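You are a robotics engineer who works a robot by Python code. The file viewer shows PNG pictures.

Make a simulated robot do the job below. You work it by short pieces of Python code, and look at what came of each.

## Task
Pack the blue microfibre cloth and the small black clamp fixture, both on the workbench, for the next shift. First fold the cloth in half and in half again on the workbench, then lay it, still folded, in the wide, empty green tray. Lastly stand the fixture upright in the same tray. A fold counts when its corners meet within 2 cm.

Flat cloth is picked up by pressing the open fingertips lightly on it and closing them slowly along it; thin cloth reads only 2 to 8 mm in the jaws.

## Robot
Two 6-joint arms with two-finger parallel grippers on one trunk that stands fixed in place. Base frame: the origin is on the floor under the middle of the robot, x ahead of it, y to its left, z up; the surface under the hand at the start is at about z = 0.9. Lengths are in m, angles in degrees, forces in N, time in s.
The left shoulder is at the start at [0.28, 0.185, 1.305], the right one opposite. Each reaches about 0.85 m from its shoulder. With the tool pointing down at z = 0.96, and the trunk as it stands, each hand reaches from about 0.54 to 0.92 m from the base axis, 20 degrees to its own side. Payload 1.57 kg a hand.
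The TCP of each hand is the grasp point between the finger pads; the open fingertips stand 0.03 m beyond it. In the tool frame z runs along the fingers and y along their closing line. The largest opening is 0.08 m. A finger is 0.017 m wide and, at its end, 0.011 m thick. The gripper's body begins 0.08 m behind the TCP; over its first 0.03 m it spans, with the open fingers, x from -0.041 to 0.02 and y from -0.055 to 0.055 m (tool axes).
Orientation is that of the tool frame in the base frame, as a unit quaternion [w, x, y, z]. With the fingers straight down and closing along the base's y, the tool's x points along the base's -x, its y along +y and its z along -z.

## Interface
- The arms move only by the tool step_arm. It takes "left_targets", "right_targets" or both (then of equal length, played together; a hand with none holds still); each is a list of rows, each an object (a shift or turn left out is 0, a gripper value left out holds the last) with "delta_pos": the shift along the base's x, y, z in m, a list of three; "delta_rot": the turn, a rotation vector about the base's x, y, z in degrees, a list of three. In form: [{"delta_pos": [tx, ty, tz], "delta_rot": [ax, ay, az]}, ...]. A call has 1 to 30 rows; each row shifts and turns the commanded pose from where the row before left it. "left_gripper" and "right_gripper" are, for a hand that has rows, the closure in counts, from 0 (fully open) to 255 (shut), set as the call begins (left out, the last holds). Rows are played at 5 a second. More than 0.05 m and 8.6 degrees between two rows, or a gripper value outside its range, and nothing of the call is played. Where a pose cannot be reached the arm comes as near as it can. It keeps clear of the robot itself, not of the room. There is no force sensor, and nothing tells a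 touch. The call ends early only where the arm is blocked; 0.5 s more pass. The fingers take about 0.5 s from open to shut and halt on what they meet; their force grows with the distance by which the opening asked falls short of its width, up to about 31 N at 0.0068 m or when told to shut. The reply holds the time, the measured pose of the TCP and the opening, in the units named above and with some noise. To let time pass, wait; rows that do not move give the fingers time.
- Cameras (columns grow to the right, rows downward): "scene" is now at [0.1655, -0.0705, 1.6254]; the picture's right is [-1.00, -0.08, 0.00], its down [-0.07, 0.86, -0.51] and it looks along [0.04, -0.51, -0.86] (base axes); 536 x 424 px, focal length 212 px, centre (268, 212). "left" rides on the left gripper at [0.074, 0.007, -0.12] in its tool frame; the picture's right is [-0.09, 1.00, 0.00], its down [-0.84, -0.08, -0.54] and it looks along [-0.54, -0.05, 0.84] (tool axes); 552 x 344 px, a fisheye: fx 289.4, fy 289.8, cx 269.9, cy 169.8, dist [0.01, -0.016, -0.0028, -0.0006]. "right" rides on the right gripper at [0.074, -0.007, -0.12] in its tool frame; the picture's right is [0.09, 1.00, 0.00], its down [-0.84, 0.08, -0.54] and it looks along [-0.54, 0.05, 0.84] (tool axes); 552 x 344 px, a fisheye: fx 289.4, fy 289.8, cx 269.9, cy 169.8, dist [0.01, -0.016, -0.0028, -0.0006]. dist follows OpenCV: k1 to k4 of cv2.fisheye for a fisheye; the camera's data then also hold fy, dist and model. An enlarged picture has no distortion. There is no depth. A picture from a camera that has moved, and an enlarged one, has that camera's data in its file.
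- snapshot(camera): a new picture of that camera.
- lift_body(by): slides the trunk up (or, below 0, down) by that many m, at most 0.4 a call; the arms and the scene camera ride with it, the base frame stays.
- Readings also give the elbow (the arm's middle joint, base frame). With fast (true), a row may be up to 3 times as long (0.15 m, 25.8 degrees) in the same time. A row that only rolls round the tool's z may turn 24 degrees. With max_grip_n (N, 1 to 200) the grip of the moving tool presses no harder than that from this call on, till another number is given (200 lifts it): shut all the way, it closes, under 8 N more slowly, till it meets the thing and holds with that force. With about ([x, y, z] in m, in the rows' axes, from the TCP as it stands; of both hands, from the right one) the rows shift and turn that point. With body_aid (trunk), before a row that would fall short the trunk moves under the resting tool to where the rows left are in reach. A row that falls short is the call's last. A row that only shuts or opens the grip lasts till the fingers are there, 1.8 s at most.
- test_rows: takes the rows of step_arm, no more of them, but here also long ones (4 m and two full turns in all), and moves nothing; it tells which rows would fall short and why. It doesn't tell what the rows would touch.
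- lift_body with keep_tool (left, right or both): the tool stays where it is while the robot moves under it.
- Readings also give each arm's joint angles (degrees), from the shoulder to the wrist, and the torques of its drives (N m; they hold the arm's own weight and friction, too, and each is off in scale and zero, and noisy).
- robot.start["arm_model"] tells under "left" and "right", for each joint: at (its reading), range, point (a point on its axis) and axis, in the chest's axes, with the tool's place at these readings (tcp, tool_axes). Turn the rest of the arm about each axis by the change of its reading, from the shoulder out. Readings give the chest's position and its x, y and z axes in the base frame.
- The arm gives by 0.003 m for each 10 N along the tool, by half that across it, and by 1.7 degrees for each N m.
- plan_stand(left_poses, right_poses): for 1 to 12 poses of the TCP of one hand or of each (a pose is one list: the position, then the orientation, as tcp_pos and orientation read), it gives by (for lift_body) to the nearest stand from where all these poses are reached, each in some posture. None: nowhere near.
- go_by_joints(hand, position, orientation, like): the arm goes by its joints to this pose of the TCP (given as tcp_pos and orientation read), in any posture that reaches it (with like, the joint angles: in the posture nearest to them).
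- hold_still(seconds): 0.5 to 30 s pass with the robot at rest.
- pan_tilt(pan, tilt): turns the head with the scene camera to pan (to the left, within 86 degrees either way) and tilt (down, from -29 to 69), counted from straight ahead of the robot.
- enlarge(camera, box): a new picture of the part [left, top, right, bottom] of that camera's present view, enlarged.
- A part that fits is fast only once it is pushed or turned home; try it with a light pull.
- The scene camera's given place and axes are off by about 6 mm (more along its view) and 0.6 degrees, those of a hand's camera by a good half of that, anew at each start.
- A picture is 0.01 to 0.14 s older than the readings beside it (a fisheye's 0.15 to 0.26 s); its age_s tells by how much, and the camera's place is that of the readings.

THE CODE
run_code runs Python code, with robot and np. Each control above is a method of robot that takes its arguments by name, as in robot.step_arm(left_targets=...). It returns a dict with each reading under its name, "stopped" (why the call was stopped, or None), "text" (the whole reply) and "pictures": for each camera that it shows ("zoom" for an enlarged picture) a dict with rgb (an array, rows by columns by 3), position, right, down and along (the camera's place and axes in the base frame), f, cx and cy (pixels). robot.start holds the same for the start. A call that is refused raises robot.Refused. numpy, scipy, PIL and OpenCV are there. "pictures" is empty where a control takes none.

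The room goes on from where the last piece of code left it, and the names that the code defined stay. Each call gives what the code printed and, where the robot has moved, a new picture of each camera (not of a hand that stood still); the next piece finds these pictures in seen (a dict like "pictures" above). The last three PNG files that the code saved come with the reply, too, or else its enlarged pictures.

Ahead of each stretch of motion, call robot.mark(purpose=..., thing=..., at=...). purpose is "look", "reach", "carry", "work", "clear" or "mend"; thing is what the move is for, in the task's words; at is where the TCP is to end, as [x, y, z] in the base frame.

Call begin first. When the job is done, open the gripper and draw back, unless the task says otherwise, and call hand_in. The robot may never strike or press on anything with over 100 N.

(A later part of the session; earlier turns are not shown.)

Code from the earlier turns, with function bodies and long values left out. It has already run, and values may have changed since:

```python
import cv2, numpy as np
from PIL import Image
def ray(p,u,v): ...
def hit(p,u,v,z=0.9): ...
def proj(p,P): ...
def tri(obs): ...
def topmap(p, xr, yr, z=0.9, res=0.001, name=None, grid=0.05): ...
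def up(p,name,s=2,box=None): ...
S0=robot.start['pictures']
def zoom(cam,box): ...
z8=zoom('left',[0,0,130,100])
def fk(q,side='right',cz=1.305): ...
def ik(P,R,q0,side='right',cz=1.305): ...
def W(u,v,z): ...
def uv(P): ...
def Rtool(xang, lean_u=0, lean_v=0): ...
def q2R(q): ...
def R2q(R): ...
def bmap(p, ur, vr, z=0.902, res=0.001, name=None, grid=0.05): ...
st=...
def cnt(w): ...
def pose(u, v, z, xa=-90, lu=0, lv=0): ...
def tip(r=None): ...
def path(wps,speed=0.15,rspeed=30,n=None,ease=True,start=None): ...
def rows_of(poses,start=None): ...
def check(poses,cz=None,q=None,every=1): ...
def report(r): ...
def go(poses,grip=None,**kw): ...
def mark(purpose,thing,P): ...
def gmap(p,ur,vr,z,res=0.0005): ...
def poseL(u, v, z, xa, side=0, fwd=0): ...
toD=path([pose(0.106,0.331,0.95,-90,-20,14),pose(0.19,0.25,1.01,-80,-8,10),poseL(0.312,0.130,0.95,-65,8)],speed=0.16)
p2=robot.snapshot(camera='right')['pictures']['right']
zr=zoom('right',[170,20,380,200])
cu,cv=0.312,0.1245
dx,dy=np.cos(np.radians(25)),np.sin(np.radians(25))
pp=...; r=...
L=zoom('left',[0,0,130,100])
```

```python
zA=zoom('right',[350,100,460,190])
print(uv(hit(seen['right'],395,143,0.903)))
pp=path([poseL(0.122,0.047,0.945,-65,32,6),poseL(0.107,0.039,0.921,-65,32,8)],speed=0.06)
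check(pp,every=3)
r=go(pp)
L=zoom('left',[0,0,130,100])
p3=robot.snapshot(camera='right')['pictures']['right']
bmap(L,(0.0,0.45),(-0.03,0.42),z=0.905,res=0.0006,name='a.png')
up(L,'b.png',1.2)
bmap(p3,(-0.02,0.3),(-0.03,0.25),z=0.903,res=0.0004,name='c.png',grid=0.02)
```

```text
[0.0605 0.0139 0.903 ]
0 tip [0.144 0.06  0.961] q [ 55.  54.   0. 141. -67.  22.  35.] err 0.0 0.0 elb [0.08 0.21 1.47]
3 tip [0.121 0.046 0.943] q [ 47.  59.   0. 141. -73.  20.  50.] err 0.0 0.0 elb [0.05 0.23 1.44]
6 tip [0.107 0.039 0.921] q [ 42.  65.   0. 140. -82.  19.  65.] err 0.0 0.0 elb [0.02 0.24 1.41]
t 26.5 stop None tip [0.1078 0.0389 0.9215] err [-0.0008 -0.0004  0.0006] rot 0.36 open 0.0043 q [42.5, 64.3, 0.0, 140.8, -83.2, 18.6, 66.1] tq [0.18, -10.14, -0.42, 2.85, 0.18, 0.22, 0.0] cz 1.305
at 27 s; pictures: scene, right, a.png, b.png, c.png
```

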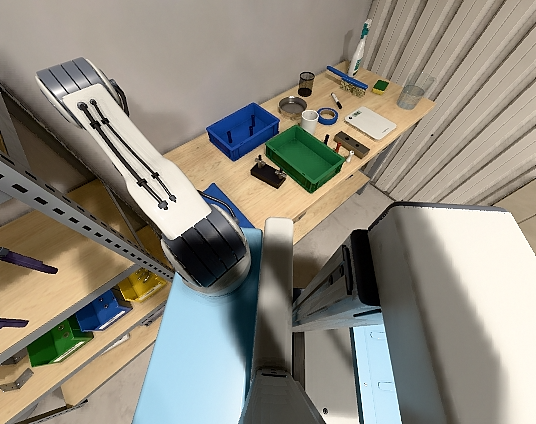

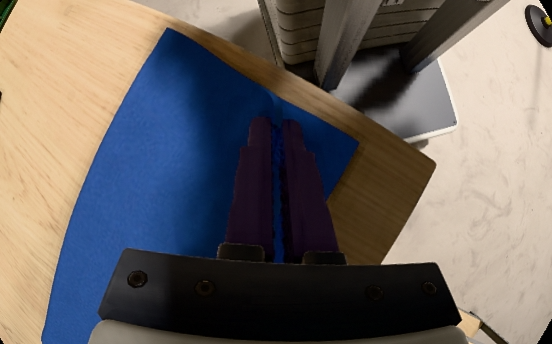

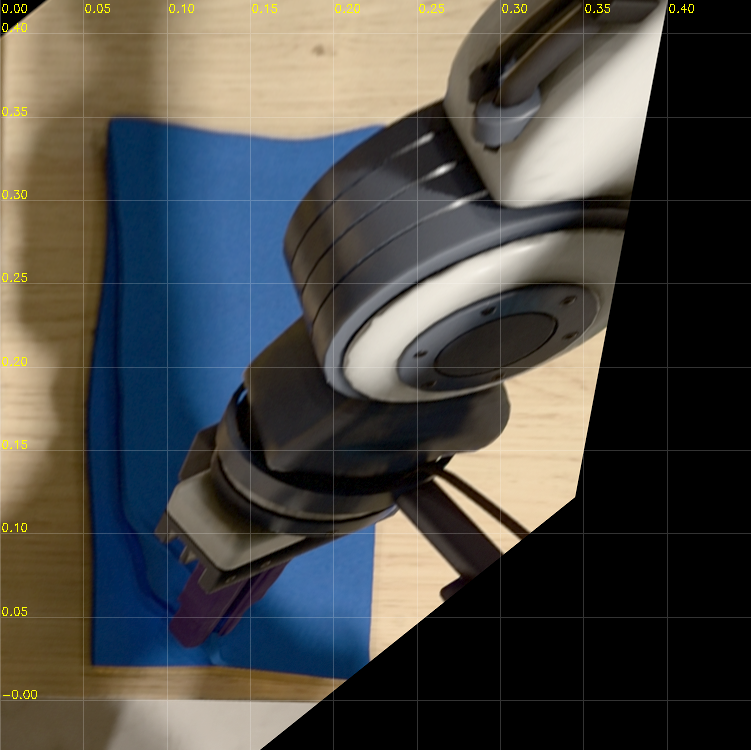

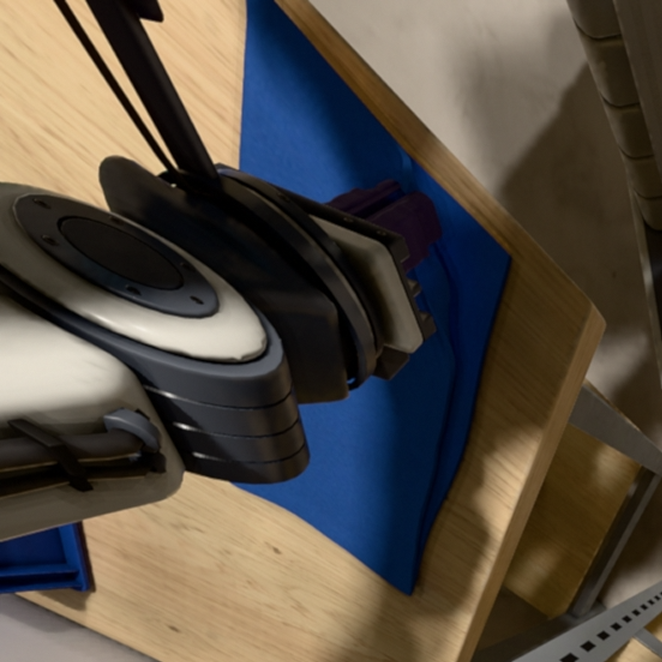

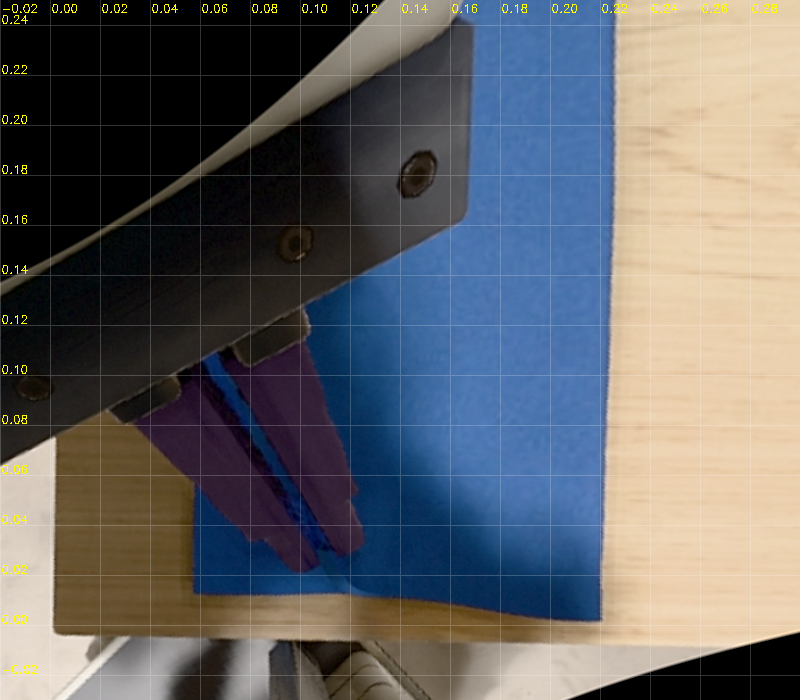

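```python
mark('clear','near corner of the blue microfibre cloth',poseL(0.10,0.04,0.96,-65,32,8)[0])
r=go([poseL(0.1065,0.039,0.922,-65,32,8),poseL(0.104,0.038,0.926,-65,32,8)],grip=cnt(0.056))
pp=path([poseL(0.10,0.042,0.955,-65,33,7),pose(0.12,0.13,1.01,-45,-8,24),pose(0.135,0.25,1.01,-15,-2,14)],speed=0.14,rspeed=35)
check(pp,every=2)
print(robot.test_rows(right_targets=rows_of(pp))['text'])
L=zoom('left',[0,0,130,100])
```

```text
t 27.5 stop None tip [0.1037 0.0389 0.9264] err [ 0.0009 -0.0005  0.0004] rot 0.21 open 0.0561 q [41.6, 63.4, 0.0, 141.2, -79.7, 18.5, 63.5] tq [-0.02, -10.8, -0.59, 2.68, 0.32, 0.37, -0.12] cz 1.305
0 tip [0.101 0.039 0.942] q [ 41.  60.   0. 142. -71.  19.  55.] err 0.0 0.0 elb [0.01 0.23 1.44]
2 tip [0.102 0.051 0.971] q [ 43.  53.   0. 143. -53.  21.  31.] err 0.0 0.0 elb [0.03 0.21 1.48]
4 tip [0.113 0.098 1.003] q [ 51.  43.   0. 137. -32.  27. -12.] err 0.0 0.0 elb [0.06 0.18 1.52]
6 tip [0.124 0.153 1.01 ] q [ 56.  42.   0. 129. -20.  32. -43.] err 0.0 0.0 elb [0.08 0.17 1.53]
8 tip [0.13  0.201 1.01 ] q [ 57.  43.   0. 121. -14.  34. -63.] err 0.0 0.0 elb [0.09 0.17 1.52]
10 tip [0.134 0.236 1.01 ] q [ 58.  44.   0. 116. -11.  35. -76.] err 0.0 0.0 elb [0.09 0.17 1.52]
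11 tip [0.135 0.25  1.01 ] q [ 58.  44.   0. 114.  -9.  35. -81.] err 0.0 0.0 elb [0.09 0.18 1.51]
every row is in reach
at 28 s; pictures: scene, right, 084_zoom.png
```

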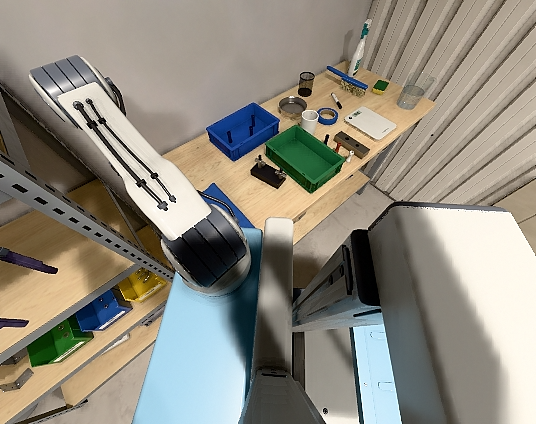

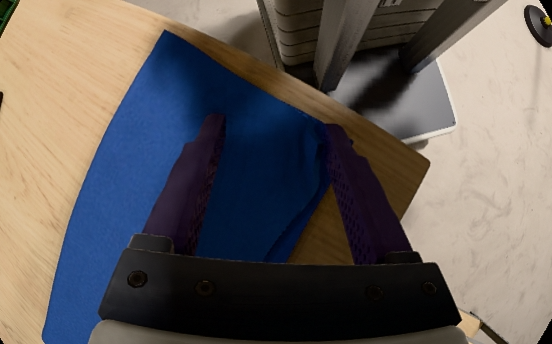

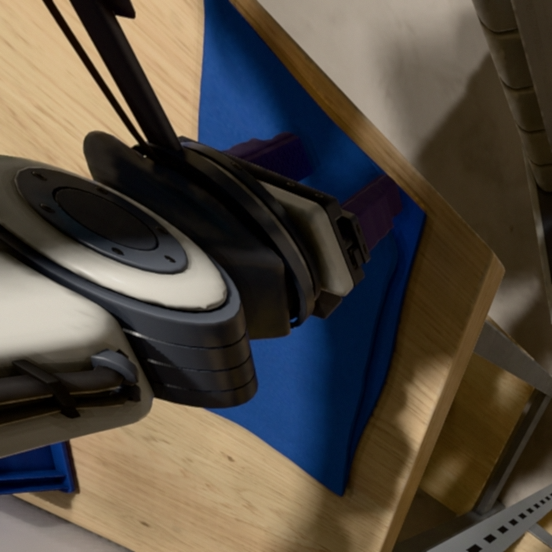

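```python
mark('reach','far short edge of the blue microfibre cloth',pose(0.135,0.32,0.905,0,0,8)[0])
r=go(pp)
L=zoom('left',[0,0,130,100])
p4=robot.snapshot(camera='right')['pictures']['right']
bmap(L,(0.0,0.3),(-0.03,0.42),z=0.905,res=0.0006,name='a.png')
LA=zoom('left',[50,0,110,55])
up(LA,'b.png',1.2)
bmap(p4,(0.0,0.3),(-0.03,0.42),z=0.905,res=0.0006,name='c.png')
```

```text
Traceback (most recent call last):
  File "code26", line 3, in <module>
    r=go(pp)
  File "code10", line 43, in go
    r=robot.step_arm(right_targets=rows_of(ch),**a)
Refused: row 5 steps farther than a row can; nothing moved
at 28 s; pictures: scene
```

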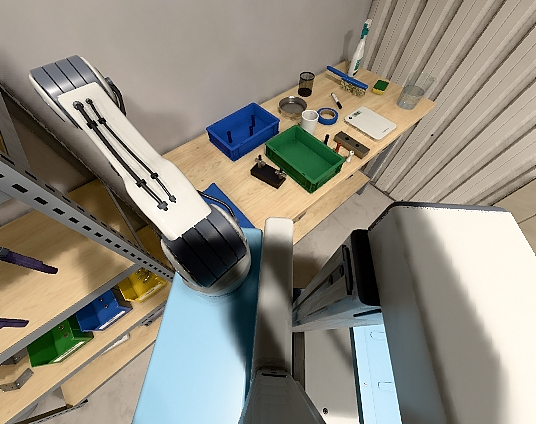

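```python
_path=path
def path(wps,speed=0.15,rspeed=30,n=None,ease=True,start=None):
    pp=_path(wps,speed,rspeed,n,ease,start)
    while True:
        rr=rows_of(pp,start)
        if max(np.linalg.norm(x['delta_pos']) for x in rr)<0.049 and max(np.linalg.norm(x['delta_rot']) for x in rr)<8.4: return pp
        pp=_path(wps,speed,rspeed,len(pp)+1,ease,start)
pp=path([poseL(0.10,0.042,0.955,-65,33,7),pose(0.12,0.13,1.01,-45,-8,24),pose(0.135,0.25,1.01,-15,-2,14)],speed=0.14,rspeed=35)
r=go(pp)
L=zoom('left',[0,0,130,100])
p4=robot.snapshot(camera='right')['pictures']['right']
bmap(L,(0.0,0.3),(-0.03,0.42),z=0.905,res=0.0006,name='a.png')
LA=zoom('left',[50,0,110,55])
up(LA,'b.png',1.2)
bmap(p4,(0.0,0.3),(-0.03,0.42),z=0.905,res=0.0006,name='c.png')
```

```text
t 30.9 stop None tip [0.1346 0.2496 1.0103] err [0.0001 0.0005 0.0002] rot 0.33 open 0.0561 q [58.0, 44.4, 0.0, 113.8, -9.4, 35.6, -80.7] tq [0.51, -12.35, -0.43, -2.42, 0.11, 0.12, -0.08] cz 1.305
at 31 s; pictures: scene, right, a.png, b.png, c.png
```

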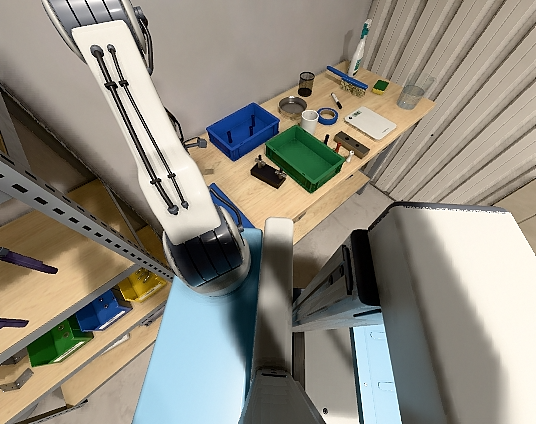

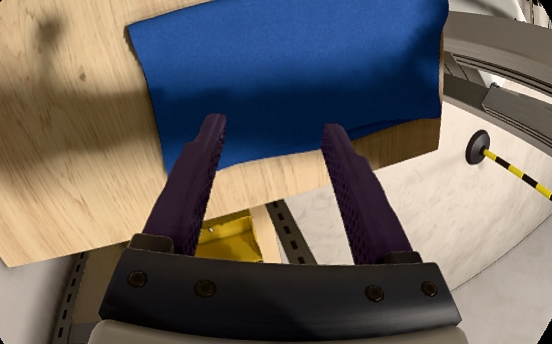

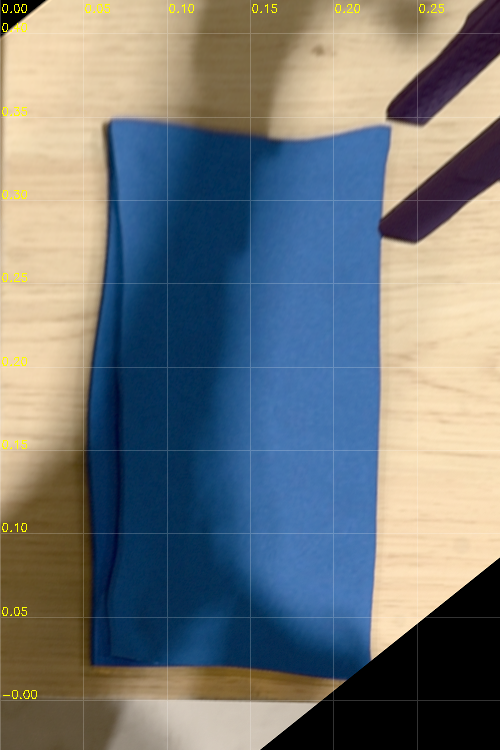

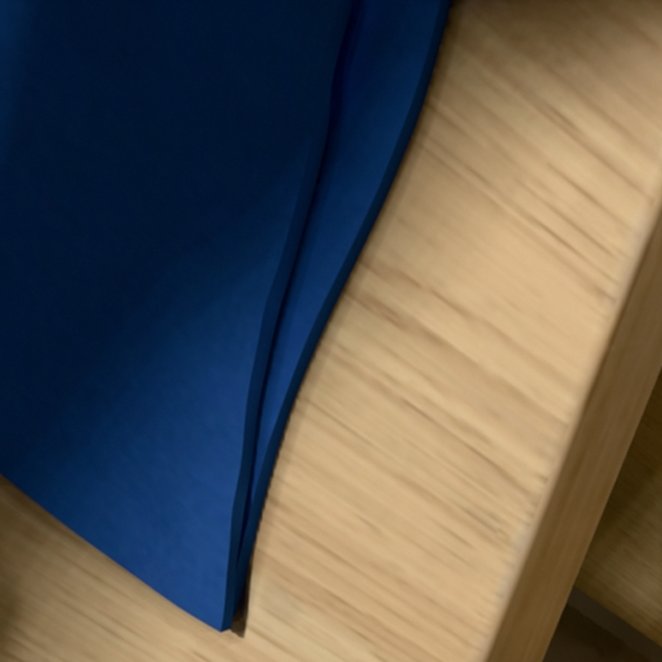

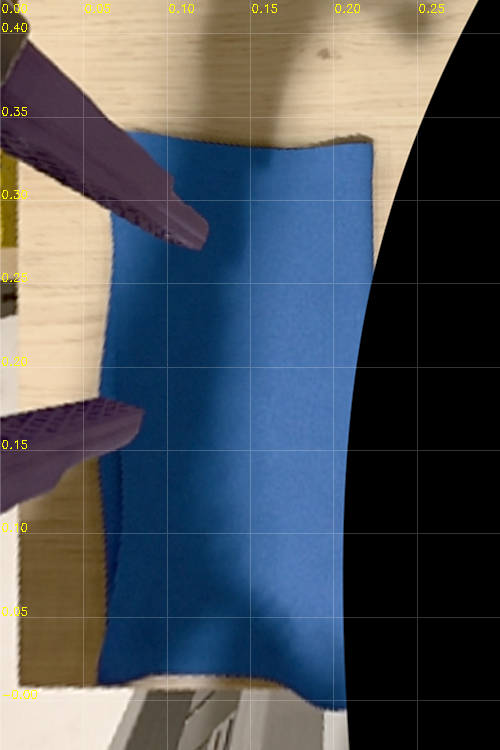

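```python
def gam(p,name,g=0.55,s=1.3):
    im=(255*(p['rgb']/255.)**g).astype(np.uint8)
    Image.fromarray(cv2.resize(im,None,fx=s,fy=s,interpolation=cv2.INTER_CUBIC)).save(name)
def zoom_at(cam,P,half=30,ref=None):
    ref=ref or robot.snapshot(camera=cam)['pictures'][cam]
    u,v=proj(ref,P)[0]; H,Wd=ref['rgb'].shape[:2]
    box=[int(max(0,u-half)),int(max(0,v-half)),int(min(Wd,u+half)),int(min(H,v+half))]
    print(cam,'px',round(u),round(v),box)
    return zoom(cam,box)
print(proj(S0['left'],W(0.06,0.02,0.905)))
LA=zoom('left',[45,0,100,8])
zA=zoom_at('right',W(0.06,0.02,0.905),30)
gam(LA,'a.png'); gam(zA,'b.png')
a=bmap(LA,(0.02,0.14),(-0.02,0.10),z=0.905,res=0.0002,grid=0.01); b=bmap(zA,(0.02,0.14),(-0.02,0.10),z=0.905,res=0.0002,grid=0.01)
Image.fromarray(np.hstack([a,b])).save('c.png')
```

```text
[[141.0328 -90.6681]]
right px 434 117 [404, 87, 464, 147]
at 31 s; pictures: a.png, b.png, c.png
```

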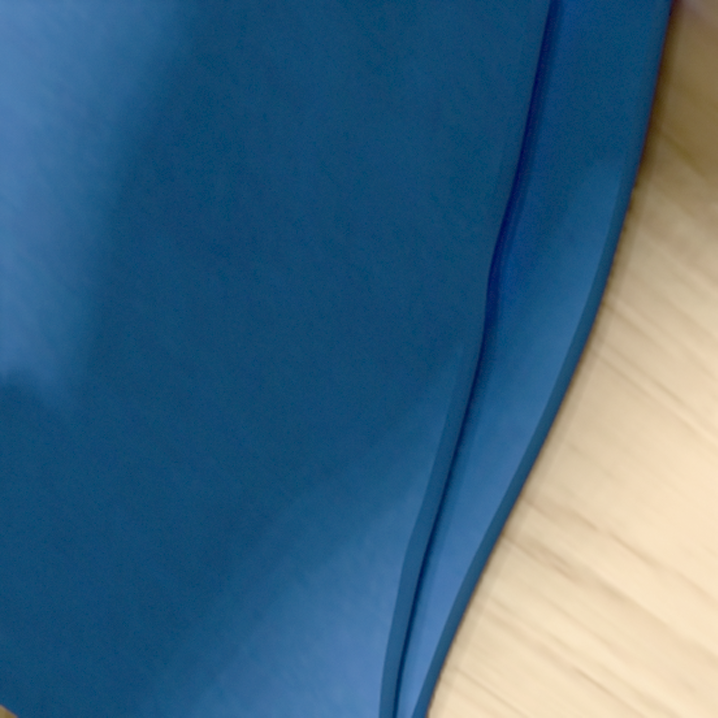

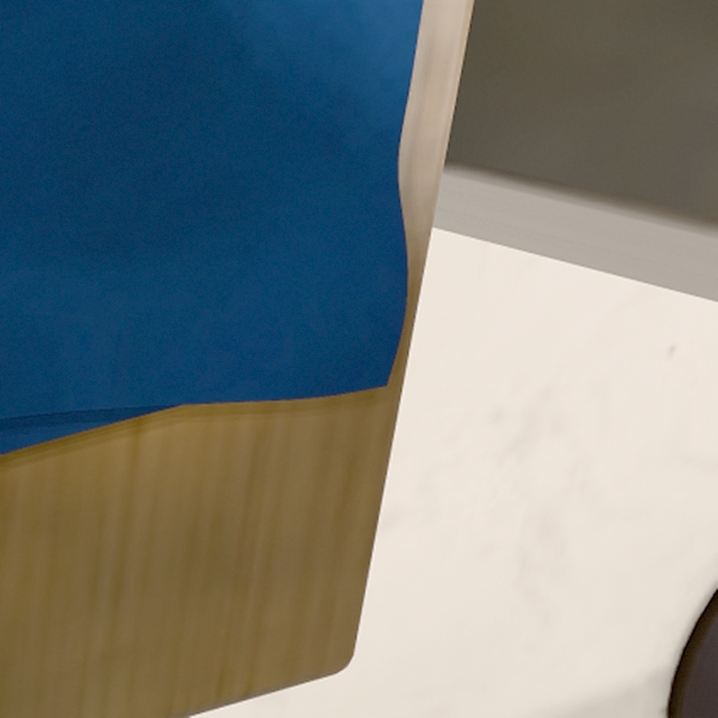

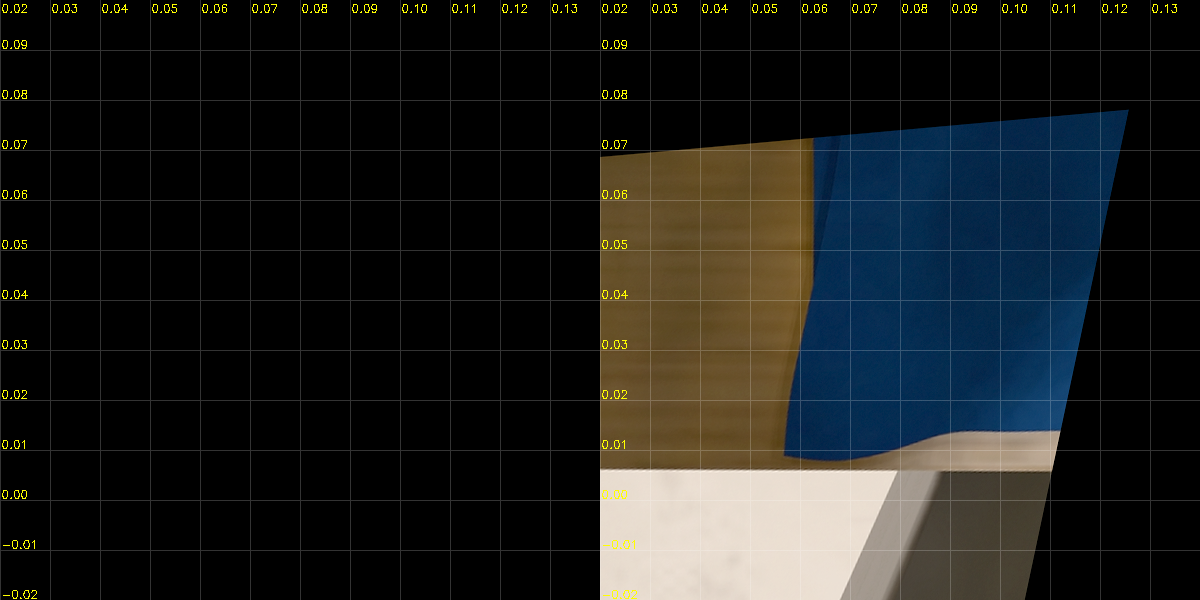

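```python
LA=zoom('left',[20,0,150,8])
print(proj(LA,W(0.06,0.02,0.905)))
im=(255*(LA['rgb']/255.)**0.5).astype(np.uint8)
c=proj(LA,W(0.06,0.02,0.905))[0].astype(int); x0,y0=max(0,c[0]-90),max(0,c[1]-70)
Image.fromarray(cv2.resize(im[y0:y0+140,x0:x0+140],None,fx=6,fy=6,interpolation=cv2.INTER_CUBIC)).save('a.png'); print(x0,y0)
zB=zoom_at('right',W(0.14,0.335,0.905),80); gam(zB,'b.png')
```

```text
[[429.3682 -67.3924]]
339 0
right px 152 114 [71, 33, 231, 193]
at 31 s; pictures: a.png, b.png
```

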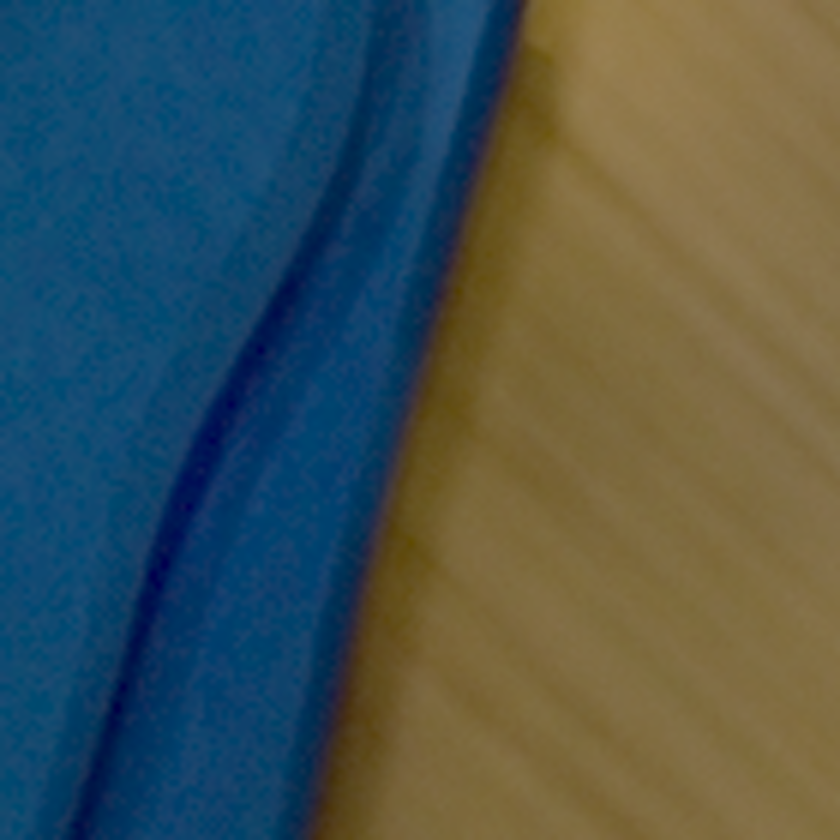

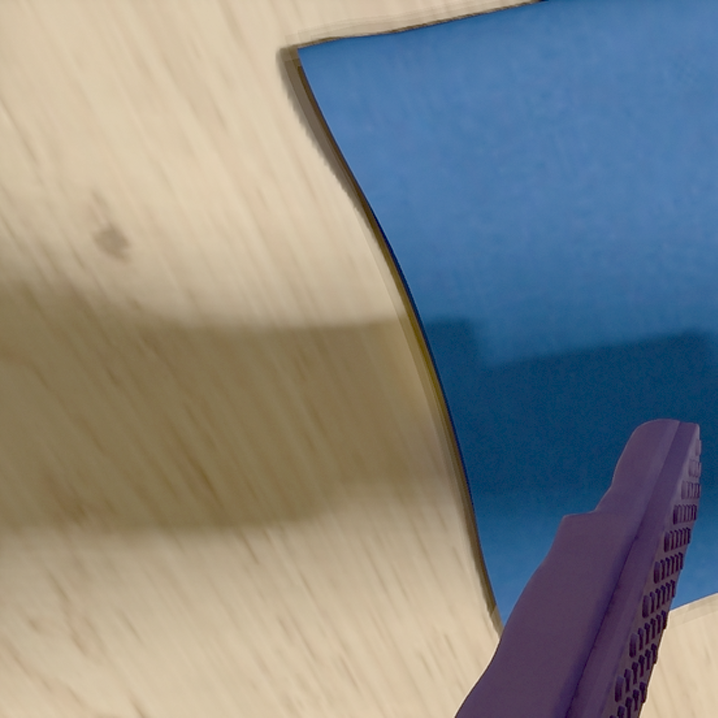

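```python
for box in ([0,0,170,8],[0,0,130,100],[0,0,200,8]):
    LA=zoom('left',box); c=proj(LA,W(0.06,0.02,0.905))[0]; print(box,c,LA['f'])
    if 15<c[1]<500: break
im=(255*(LA['rgb']/255.)**0.5).astype(np.uint8)
c=c.astype(int); x0,y0=max(0,c[0]-70),max(0,c[1]-50)
Image.fromarray(cv2.resize(im[y0:y0+100,x0:x0+100],None,fx=8,fy=8,interpolation=cv2.INTER_CUBIC)).save('a.png'); print(x0,y0)
```

```text
[0, 0, 170, 8] [454.2262 223.8167] 317.2
384 173
at 31 s; pictures: a.png
```

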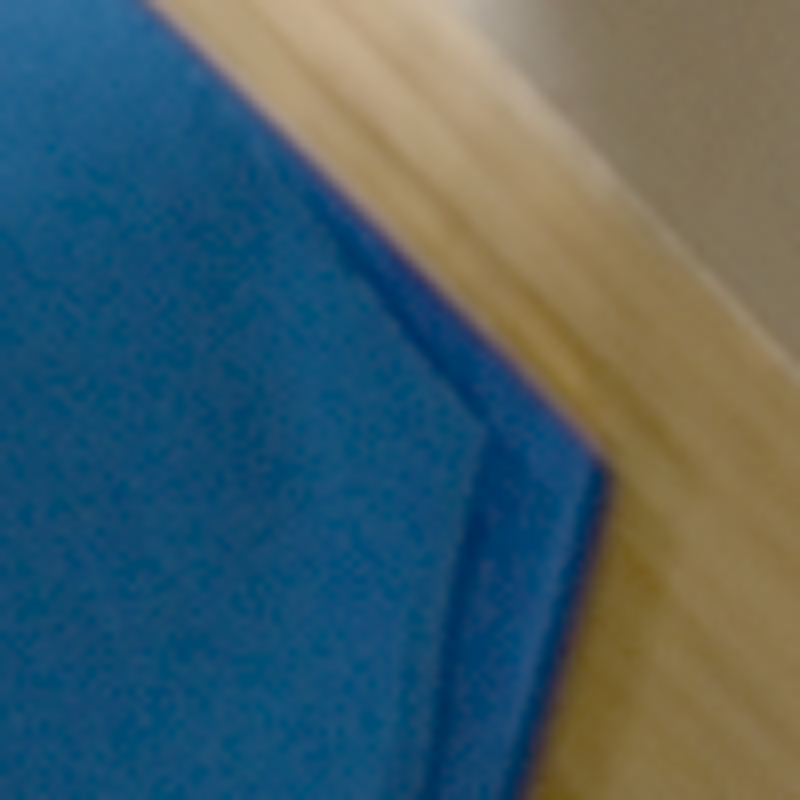

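```python
X,e=tri([(LA,384+480/8-0.5,173+428/8-0.5),(zA,387/1.3,386/1.3)]); print('D',uv(X),e)
print('A',uv(hit(LA,384+600/8-0.5,173+462/8-0.5,0.903)), 'A start',uv(hit(z8,423,211,0.903)))
a=bmap(zB,(0.04,0.26),(0.27,0.40),z=0.905,res=0.00025,grid=0.01)
Image.fromarray(a).save('a.png')
```

```text
D [0.0622 0.0251 0.9173] [0.0032696878887267015, 0.0032696878887266832]
A [0.0571 0.0211 0.903 ] A start [0.0588 0.0207 0.903 ]
at 31 s; pictures: a.png
```

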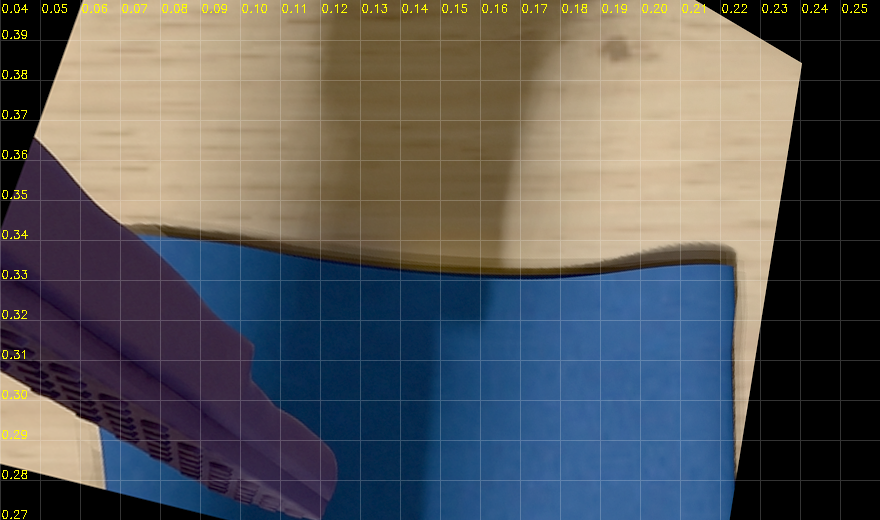

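```python
gu,gv=0.14,0.3115
pp=path([pose(gu,0.30,0.965,-3,0,9),pose(gu,gv,0.925,0,0,7)],speed=0.10)
r=go(pp,grip=cnt(0.052))
za=zoom('right',[170,40,380,200])
bmap(za,(0.06,0.24),(0.24,0.38),z=0.905,res=0.00025,grid=0.01,name='a.png')
gam(za,'b.png',0.7)
```

```text
t 32.8 stop None tip [0.1407 0.3133 0.9259] err [ 0.0009 -0.0018  0.0009] rot 0.23 open 0.052 q [58.9, 59.3, 0.0, 101.5, -4.5, 26.2, -100.9] tq [0.1, -13.99, -0.57, -2.07, -0.03, 0.03, -0.08] cz 1.305
at 33 s; pictures: scene, right, a.png, b.png
```

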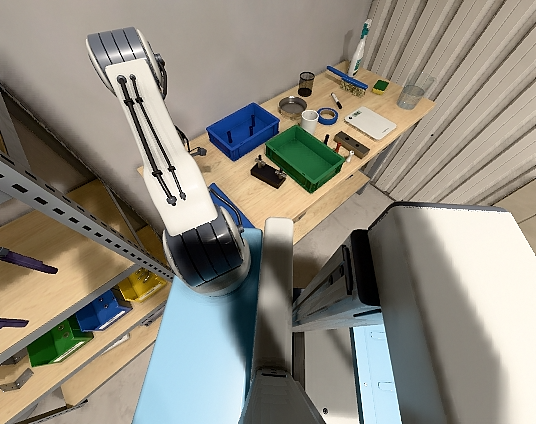

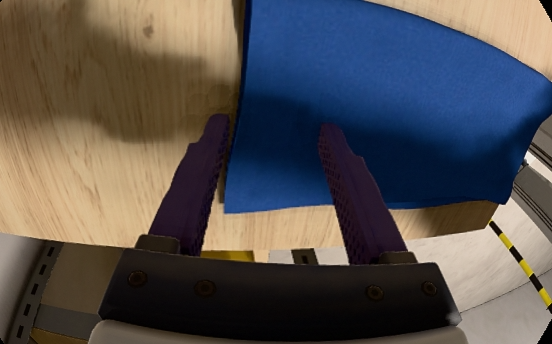

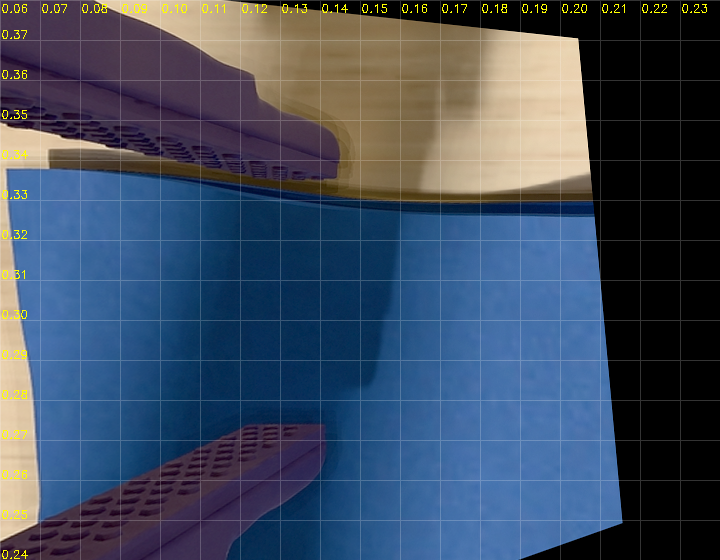

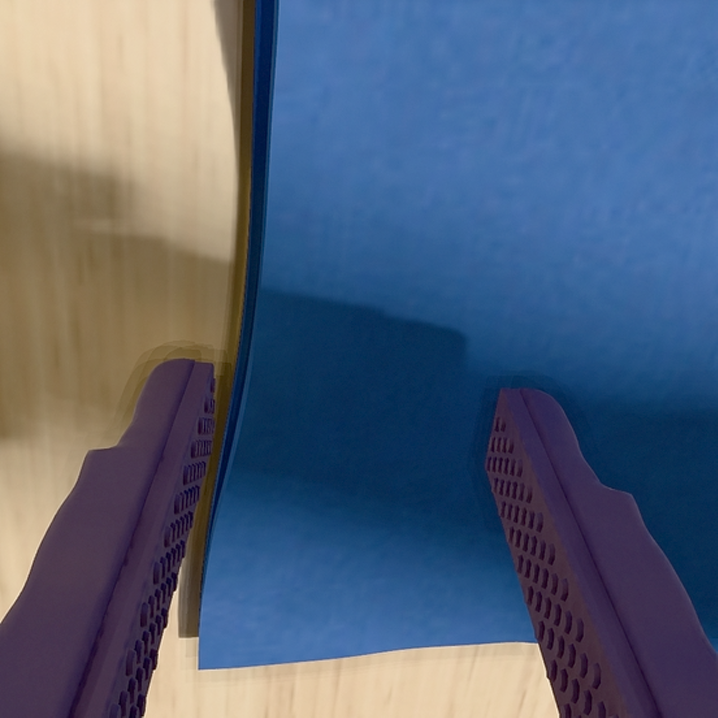

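```python
gv=0.311
r=go(path([pose(gu,gv,0.908,0,0,7)],speed=0.06)+[pose(gu,gv,0.9045,0,0,7),pose(gu,gv,0.9025,0,0,7)])
za=zoom('right',[190,70,360,180]); gam(za,'a.png',0.7)
```

```text
t 34.1 stop None tip [0.1401 0.3113 0.9047] err [ 0.0003 -0.0003  0.0022] rot 0.37 open 0.052 q [58.8, 62.5, 0.0, 100.0, -4.8, 24.3, -100.5] tq [0.07, -13.14, -0.59, -1.86, 0.16, 0.12, -0.09] cz 1.305
at 34 s; pictures: scene, right, a.png
```

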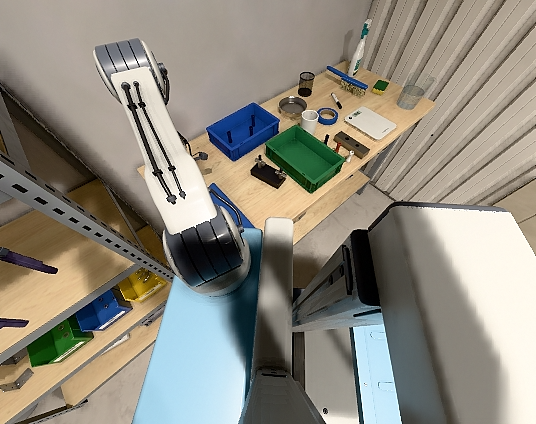

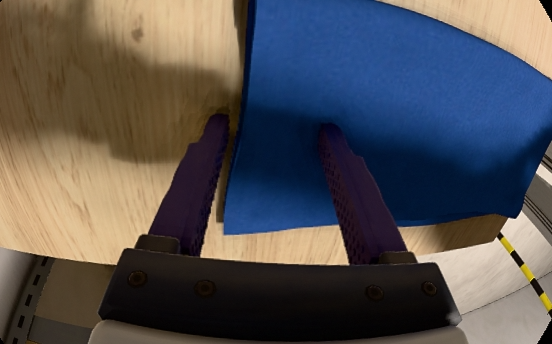

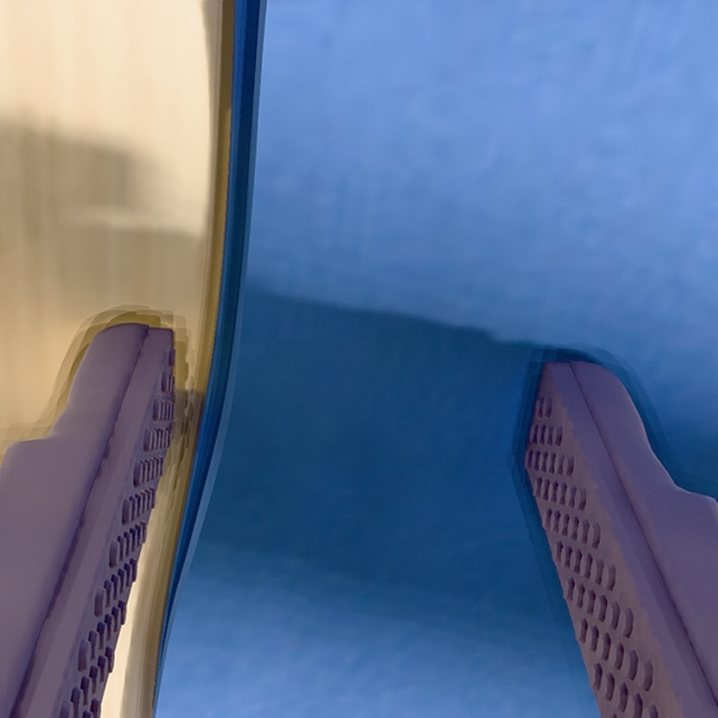

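```python
mark('work','blue microfibre cloth: pinch both layers for the second fold',pose(gu,0.292,0.903,0,0,9)[0])
r=go([pose(gu,gv-0.0055,0.9015,0,0,7.5),pose(gu,gv-0.011,0.901,0,0,8)],grip=cnt(0.028),max_grip_n=25)
za=zoom('right',[190,70,360,180]); gam(za,'a.png',0.7)
zb=zoom('right',[180,0,420,250]); gam(zb,'b.png',0.7)
L=zoom('left',[0,0,130,100]); gam(L,'c.png',0.7)
```

```text
t 34.9 stop None tip [0.1405 0.3034 0.9035] err [ 0.002  -0.0026  0.0025] rot 0.4 open 0.0278 q [59.2, 62.4, 0.0, 101.3, -5.3, 23.9, -100.5] tq [0.63, -11.78, -0.64, -1.03, 0.1, 0.33, -0.1] cz 1.305
at 35 s; pictures: scene, right, a.png, b.png, c.png
```

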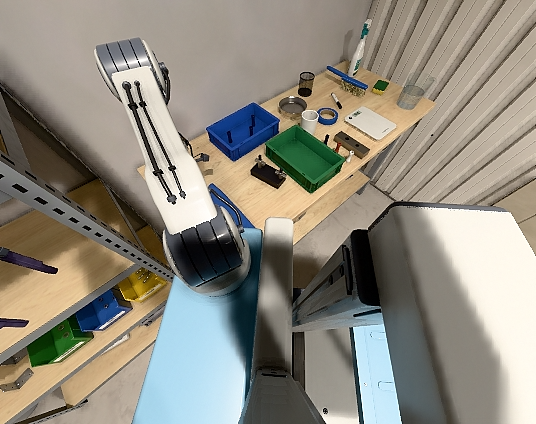

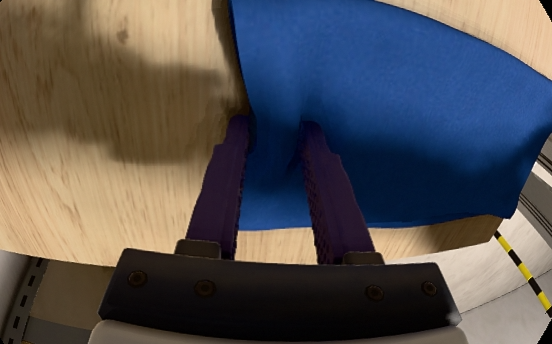

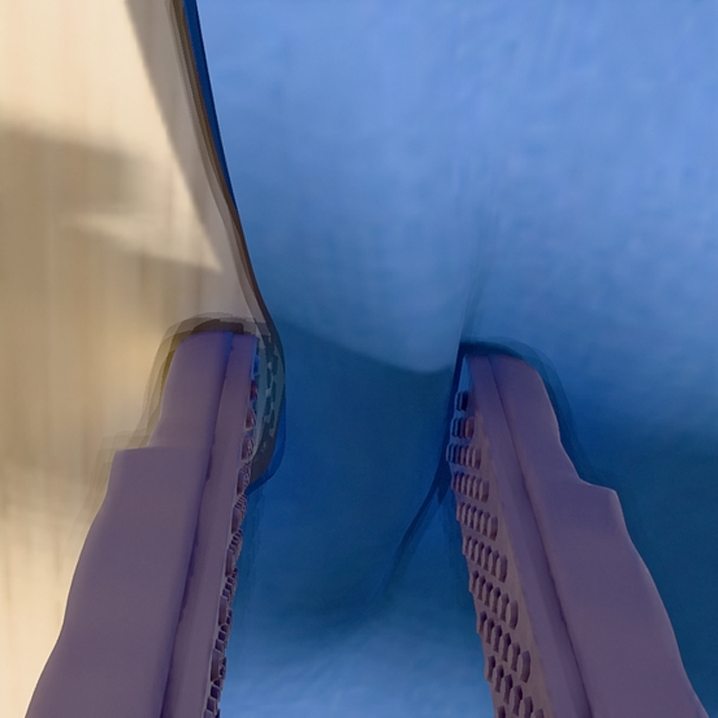

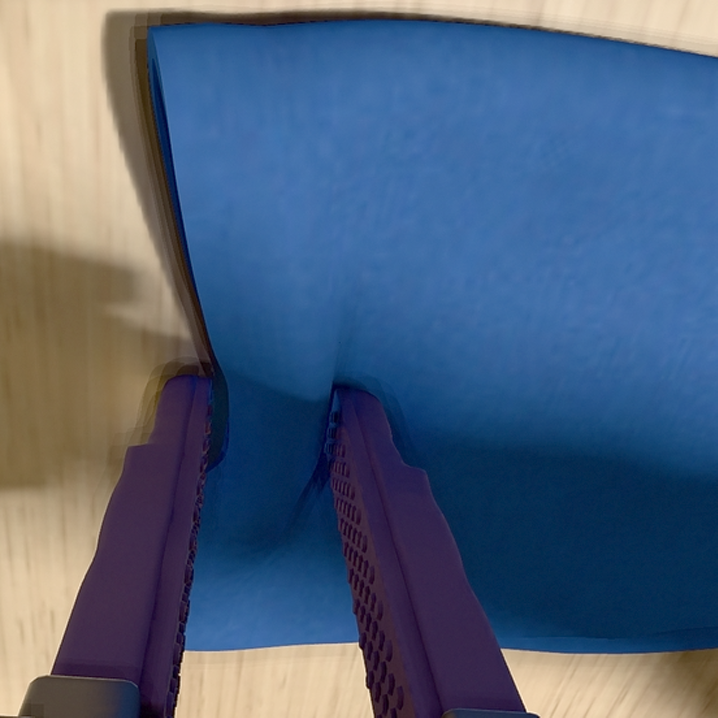

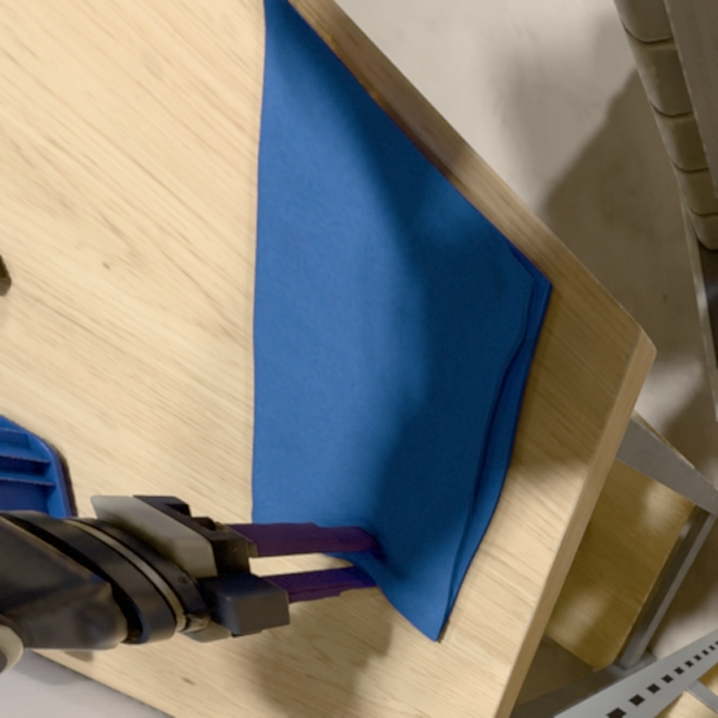

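```python
r=go([pose(gu,gv-0.015,0.901,0,0,8.5),pose(gu,gv-0.018,0.9012,0,0,9),pose(gu,gv-0.018,0.9015,0,0,9),pose(gu,gv-0.018,0.9015,0,0,9)],grip=255,max_grip_n=25)
za=zoom('right',[190,70,360,180]); gam(za,'a.png',0.7)
for lu,lv in [(12,5),(16,0),(20,-5),(18,8)]:
    pp=path([pose(gu,0.283,0.93,0,1,10),pose(gu,0.243,0.98,0,lu*0.3,12),pose(gu,0.177,1.003,0,lu*0.6,12),pose(gu,0.112,0.975,0,lu*0.9,lv+4),pose(gu,0.071,0.925,0,lu,lv)],speed=0.08)
    print(lu,lv); check(pp,every=4)
    print(robot.test_rows(right_targets=rows_of(pp[1::2]+[pp[-1]]))['text'])
```

```text
t 35.9 stop None tip [0.1415 0.2942 0.9047] err [-0.     -0.0018  0.0032] rot 0.28 open 0.01 q [59.3, 62.2, 0.0, 101.9, -6.0, 24.7, -99.6] tq [0.79, -12.06, -0.42, -0.37, 0.04, 0.09, -0.1] cz 1.305
12 5
0 tip [0.14  0.291 0.91 ] q [  60.   61.    0.  103.   -5.   25. -101.] err 0.0 0.0 elb [0.11 0.22 1.43]
4 tip [0.14  0.274 0.946] q [  61.   55.    0.  108.   -3.   28. -104.] err 0.0 0.0 elb [0.11 0.21 1.46]
8 tip [0.14  0.233 0.986] q [  64.   47.    0.  116.   -1.   30. -109.] err 0.0 0.0 elb [0.12 0.18 1.5 ]
12 tip [0.14  0.166 1.002] q [  71.   41.    0.  130.    4.   23. -121.] err 0.0 0.0 elb [0.14 0.14 1.53]
16 tip [0.14  0.109 0.973] q [  80.   45.    0.  139.   21.   10. -147.] err 0.0 0.0 elb [0.18 0.14 1.51]
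20 tip [0.14  0.08  0.941] q [  85.   51.    0.  140.   41.    5. -172.] err 0.0048 3.0 elb [0.21 0.14 1.48]
22 tip [0.14  0.071 0.925] q [  87.   55.    0.  138.   39.    4. -172.] err 0.0083 5.3 elb [0.22 0.14 1.47]
right hand would fall short: row 10, 11, 12 (row 10: joint 6 at its end (1 is at the shoulder); short by 0.011 m and 1.0 degrees; another posture of the arm reaches the last pose; with body_aid the robot looks for a place from which the rows are in reach)
16 0
0 tip [0.14  0.291 0.91 ] q [  60.   61.    0.  103.   -5.   25. -101.] err 0.0 0.0 elb [0.11 0.22 1.43]
4 tip [0.14  0.274 0.946] q [  61.   55.    0.  107.   -3.   28. -104.] err 0.0 0.0 elb [0.11 0.21 1.46]
8 tip [0.14  0.233 0.986] q [  65.   47.    0.  116.    2.   30. -112.] err 0.0 0.0 elb [0.12 0.18 1.5 ]
12 tip [0.14  0.166 1.002] q [  73.   41.    0.  129.    9.   25. -127.] err 0.0 0.0 elb [0.15 0.14 1.53]
16 tip [0.14  0.109 0.973] q [  85.   45.    0.  140.   41.   12. -172.] err 0.0019 1.3 elb [0.2  0.12 1.51]
20 tip [0.14  0.08  0.941] q [  90.   52.    0.  138.   36.   10. -172.] err 0.0103 7.1 elb [0.23 0.12 1.48]
22 tip [0.14  0.071 0.925] q [  91.   55.    0.  136.   34.    9. -172.] err 0.0127 8.9 elb [0.24 0.12 1.46]
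right hand would fall short: row 9, 10, 11, 12 (row 9: joint 6 at its end (1 is at the shoulder); short by 0.018 m and 2.0 degrees; another posture of the arm reaches the last pose; with body_aid the robot looks for a place from which the rows are in reach)
20 -5
0 tip [0.14  0.291 0.91 ] q [  60.   61.    0.  103.   -5.   25. -101.] err 0.0 0.0 elb [0.11 0.22 1.43]
4 tip [0.14  0.274 0.946] q [  61.   55.    0.  107.   -2.   28. -105.] err 0.0 0.0 elb [0.11 0.21 1.46]
8 tip [0.14  0.233 0.986] q [  66.   48.    0.  115.    4.   31. -115.] err 0.0 0.0 elb [0.13 0.18 1.5 ]
12 tip [0.14  0.166 1.002] q [  75.   42.    0.  128.   13.   26. -133.] err 0.0 0.0 elb [0.15 0.14 1.53]
16 tip [0.14  0.109 0.973] q [  88.   45.    0.  137.   38.   17. -172.] err 0.0077 5.4 elb [0.21 0.11 1.51]
20 tip [0.14  0.08  0.941] q [  93.   52.    0.  135.   33.   16. -172.] err 0.0151 11.4 elb [0.24 0.11 1.48]
22 tip [0.14  0.071 0.925] q [  95.   56.    0.  134.   31.   15. -172.] err 0.0166 12.8 elb [0.26 0.11 1.46]
right hand would fall short: row 8, 9, 10, 11 (row 8: joint 6 at its end (1 is at the shoulder); short by 0.011 m and 2.0 degrees; another posture of the arm reaches the last pose; with body_aid the robot looks for a place from which the rows are in reach)
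18 8
0 tip [0.14  0.291 0.91 ] q [  60.   61.    0.  103.   -5.   25. -101.] err 0.0 0.0 elb [0.11 0.22 1.43]
4 tip [0.14  0.274 0.946] q [  61.   55.    0.  107.   -3.   28. -105.] err 0.0 0.0 elb [0.11 0.21 1.46]
8 tip [0.14  0.233 0.986] q [  65.   47.    0.  116.    3.   31. -114.] err 0.0 0.0 elb [0.12 0.18 1.5 ]
12 tip [0.14  0.166 1.002] q [  73.   42.    0.  128.   10.   27. -128.] err 0.0 0.0 elb [0.15 0.14 1.53]
16 tip [0.14  0.109 0.973] q [  82.   47.    0.  134.   17.   20. -145.] err 0.0 0.0 elb [0.19 0.14 1.5 ]
20 tip [0.14  0.08  0.941] q [  88.   53.    0.  137.   33.   11. -168.] err 0.0 0.0 elb [0.23 0.13 1.47]
22 tip [0.14  0.071 0.925] q [  90.   56.    0.  136.   35.   10. -172.] err 0.0025 1.7 elb [0.24 0.13 1.46]
right hand would fall short: row 12 (row 12: joint 6 at its end (1 is at the shoulder); short by 0.01 m and 1.0 degrees; another posture of the arm reaches the last pose; with body_aid the robot looks for a place from which the rows are in reach)
at 36 s; pictures: scene, right, a.png
```

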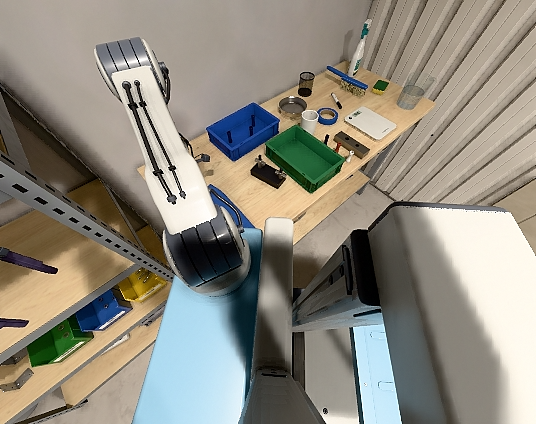

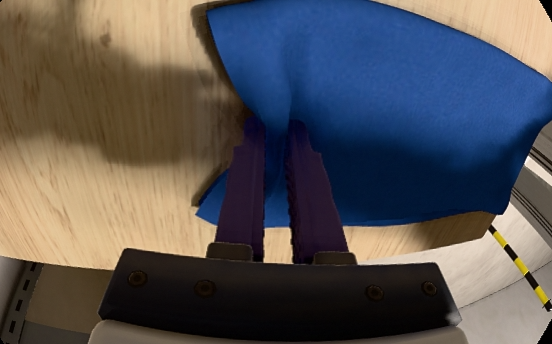

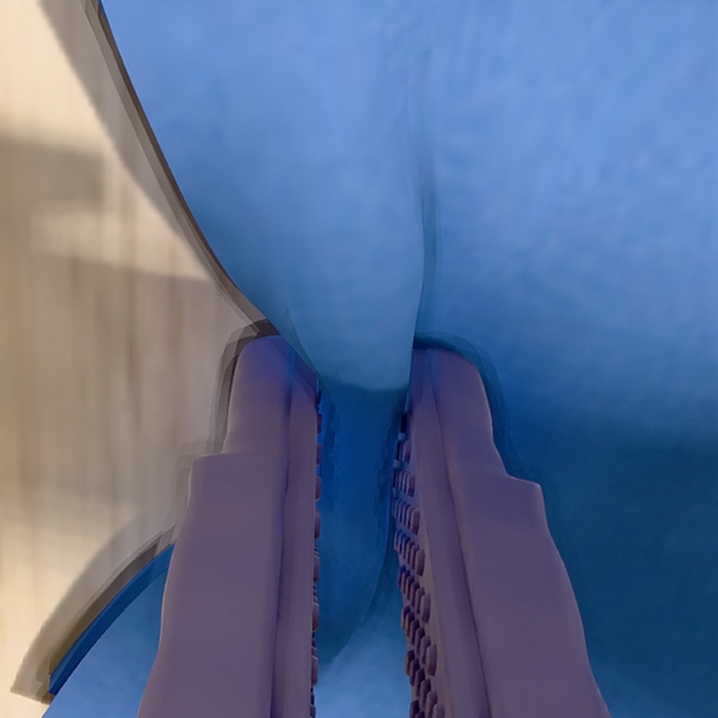

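```python
def arc(lu,lv,ve=0.071,xa=0):
    f=lambda a:(lu*a,9+(lv-9)*a)
    return path([pose(gu,0.283,0.93,0,*f(0.05)),pose(gu,0.243,0.98,0,*f(0.3)),pose(gu,0.177,1.003,xa*0.4,*f(0.6)),pose(gu,0.112,0.975,xa*0.8,*f(0.9)),pose(gu,ve,0.925,xa,*f(1))],speed=0.08)
import io,contextlib
for lu,lv in [(0,0),(2,3),(4,6),(6,10),(8,12),(12,12),(18,10),(25,8),(30,4)]:
    pp=arc(lu,lv); q=st['q']; qq=[]
    for p,R in pp:
        q,e,a=ik(p,R,q); qq.append(np.r_[q,e*1000,a])
    qq=np.array(qq)
    print(lu,lv,qq[-1].round(0),'maxstep',np.abs(np.diff(qq[:,:7],axis=0)).max().round(0),robot.test_rows(right_targets=rows_of(pp))['text'][:160])
```

```text
0 0 [  76.   56.    0.  147. -164.   19.   43.   11.    7.] maxstep 107.0 right hand would fall short: row 15, 16, 17, 18, 19, 20, 21, 22, 23 (row 15: the arm can't take that pose from this posture; short by 0.016 m and 1.0 degrees; t
2 3 [  81.   56.    0.  147.    1.  -18. -128.    6.    2.] maxstep 39.0 right hand would fall short: row 16, 17, 18, 19, 20, 21, 22, 23 (row 16: joint 3 at its end (1 is at the shoulder); short by 0.014 m and 0.0 degrees; the last p
4 6 [  81.   56.    0.  147.    2.  -15. -129.    0.    0.] maxstep 15.0 every row is in reach
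6 10 [  80.   55.    0.  143. -164.    6.   38.    1.    1.] maxstep 116.0 right hand would fall short: row 20, 21, 22, 23 (row 20: the arm can't take that pose from this posture; short by 0.008 m and 0.0 degrees; another posture of th
8 12 [  81.   56.    0.  140. -155.    2.   28.    0.    0.] maxstep 70.0 right hand would fall short: row 22, 23 (row 22: the arm can't take that pose from this posture; short by 0.004 m and 0.0 degrees; another posture of the arm re
12 12 [  84.   56.    0.  138.   28.    3. -158.    0.    0.] maxstep 8.0 every row is in reach
18 10 [  89.   57.    0.  136.   36.    9. -172.    0.    0.] maxstep 5.0 every row is in reach
25 8 [  95.   58.    0.  131.   31.   18. -172.    1.    1.] maxstep 6.0 every row is in reach
30 4 [  98.   60.    0.  127.   28.   24. -172.    4.    4.] maxstep 6.0 right hand would fall short: row 19, 21, 23 (row 19: joint 6 at its end (1 is at the shoulder); short by 0.013 m and 1.0 degrees; another posture of the arm rea
at 36 s; pictures: scene
```

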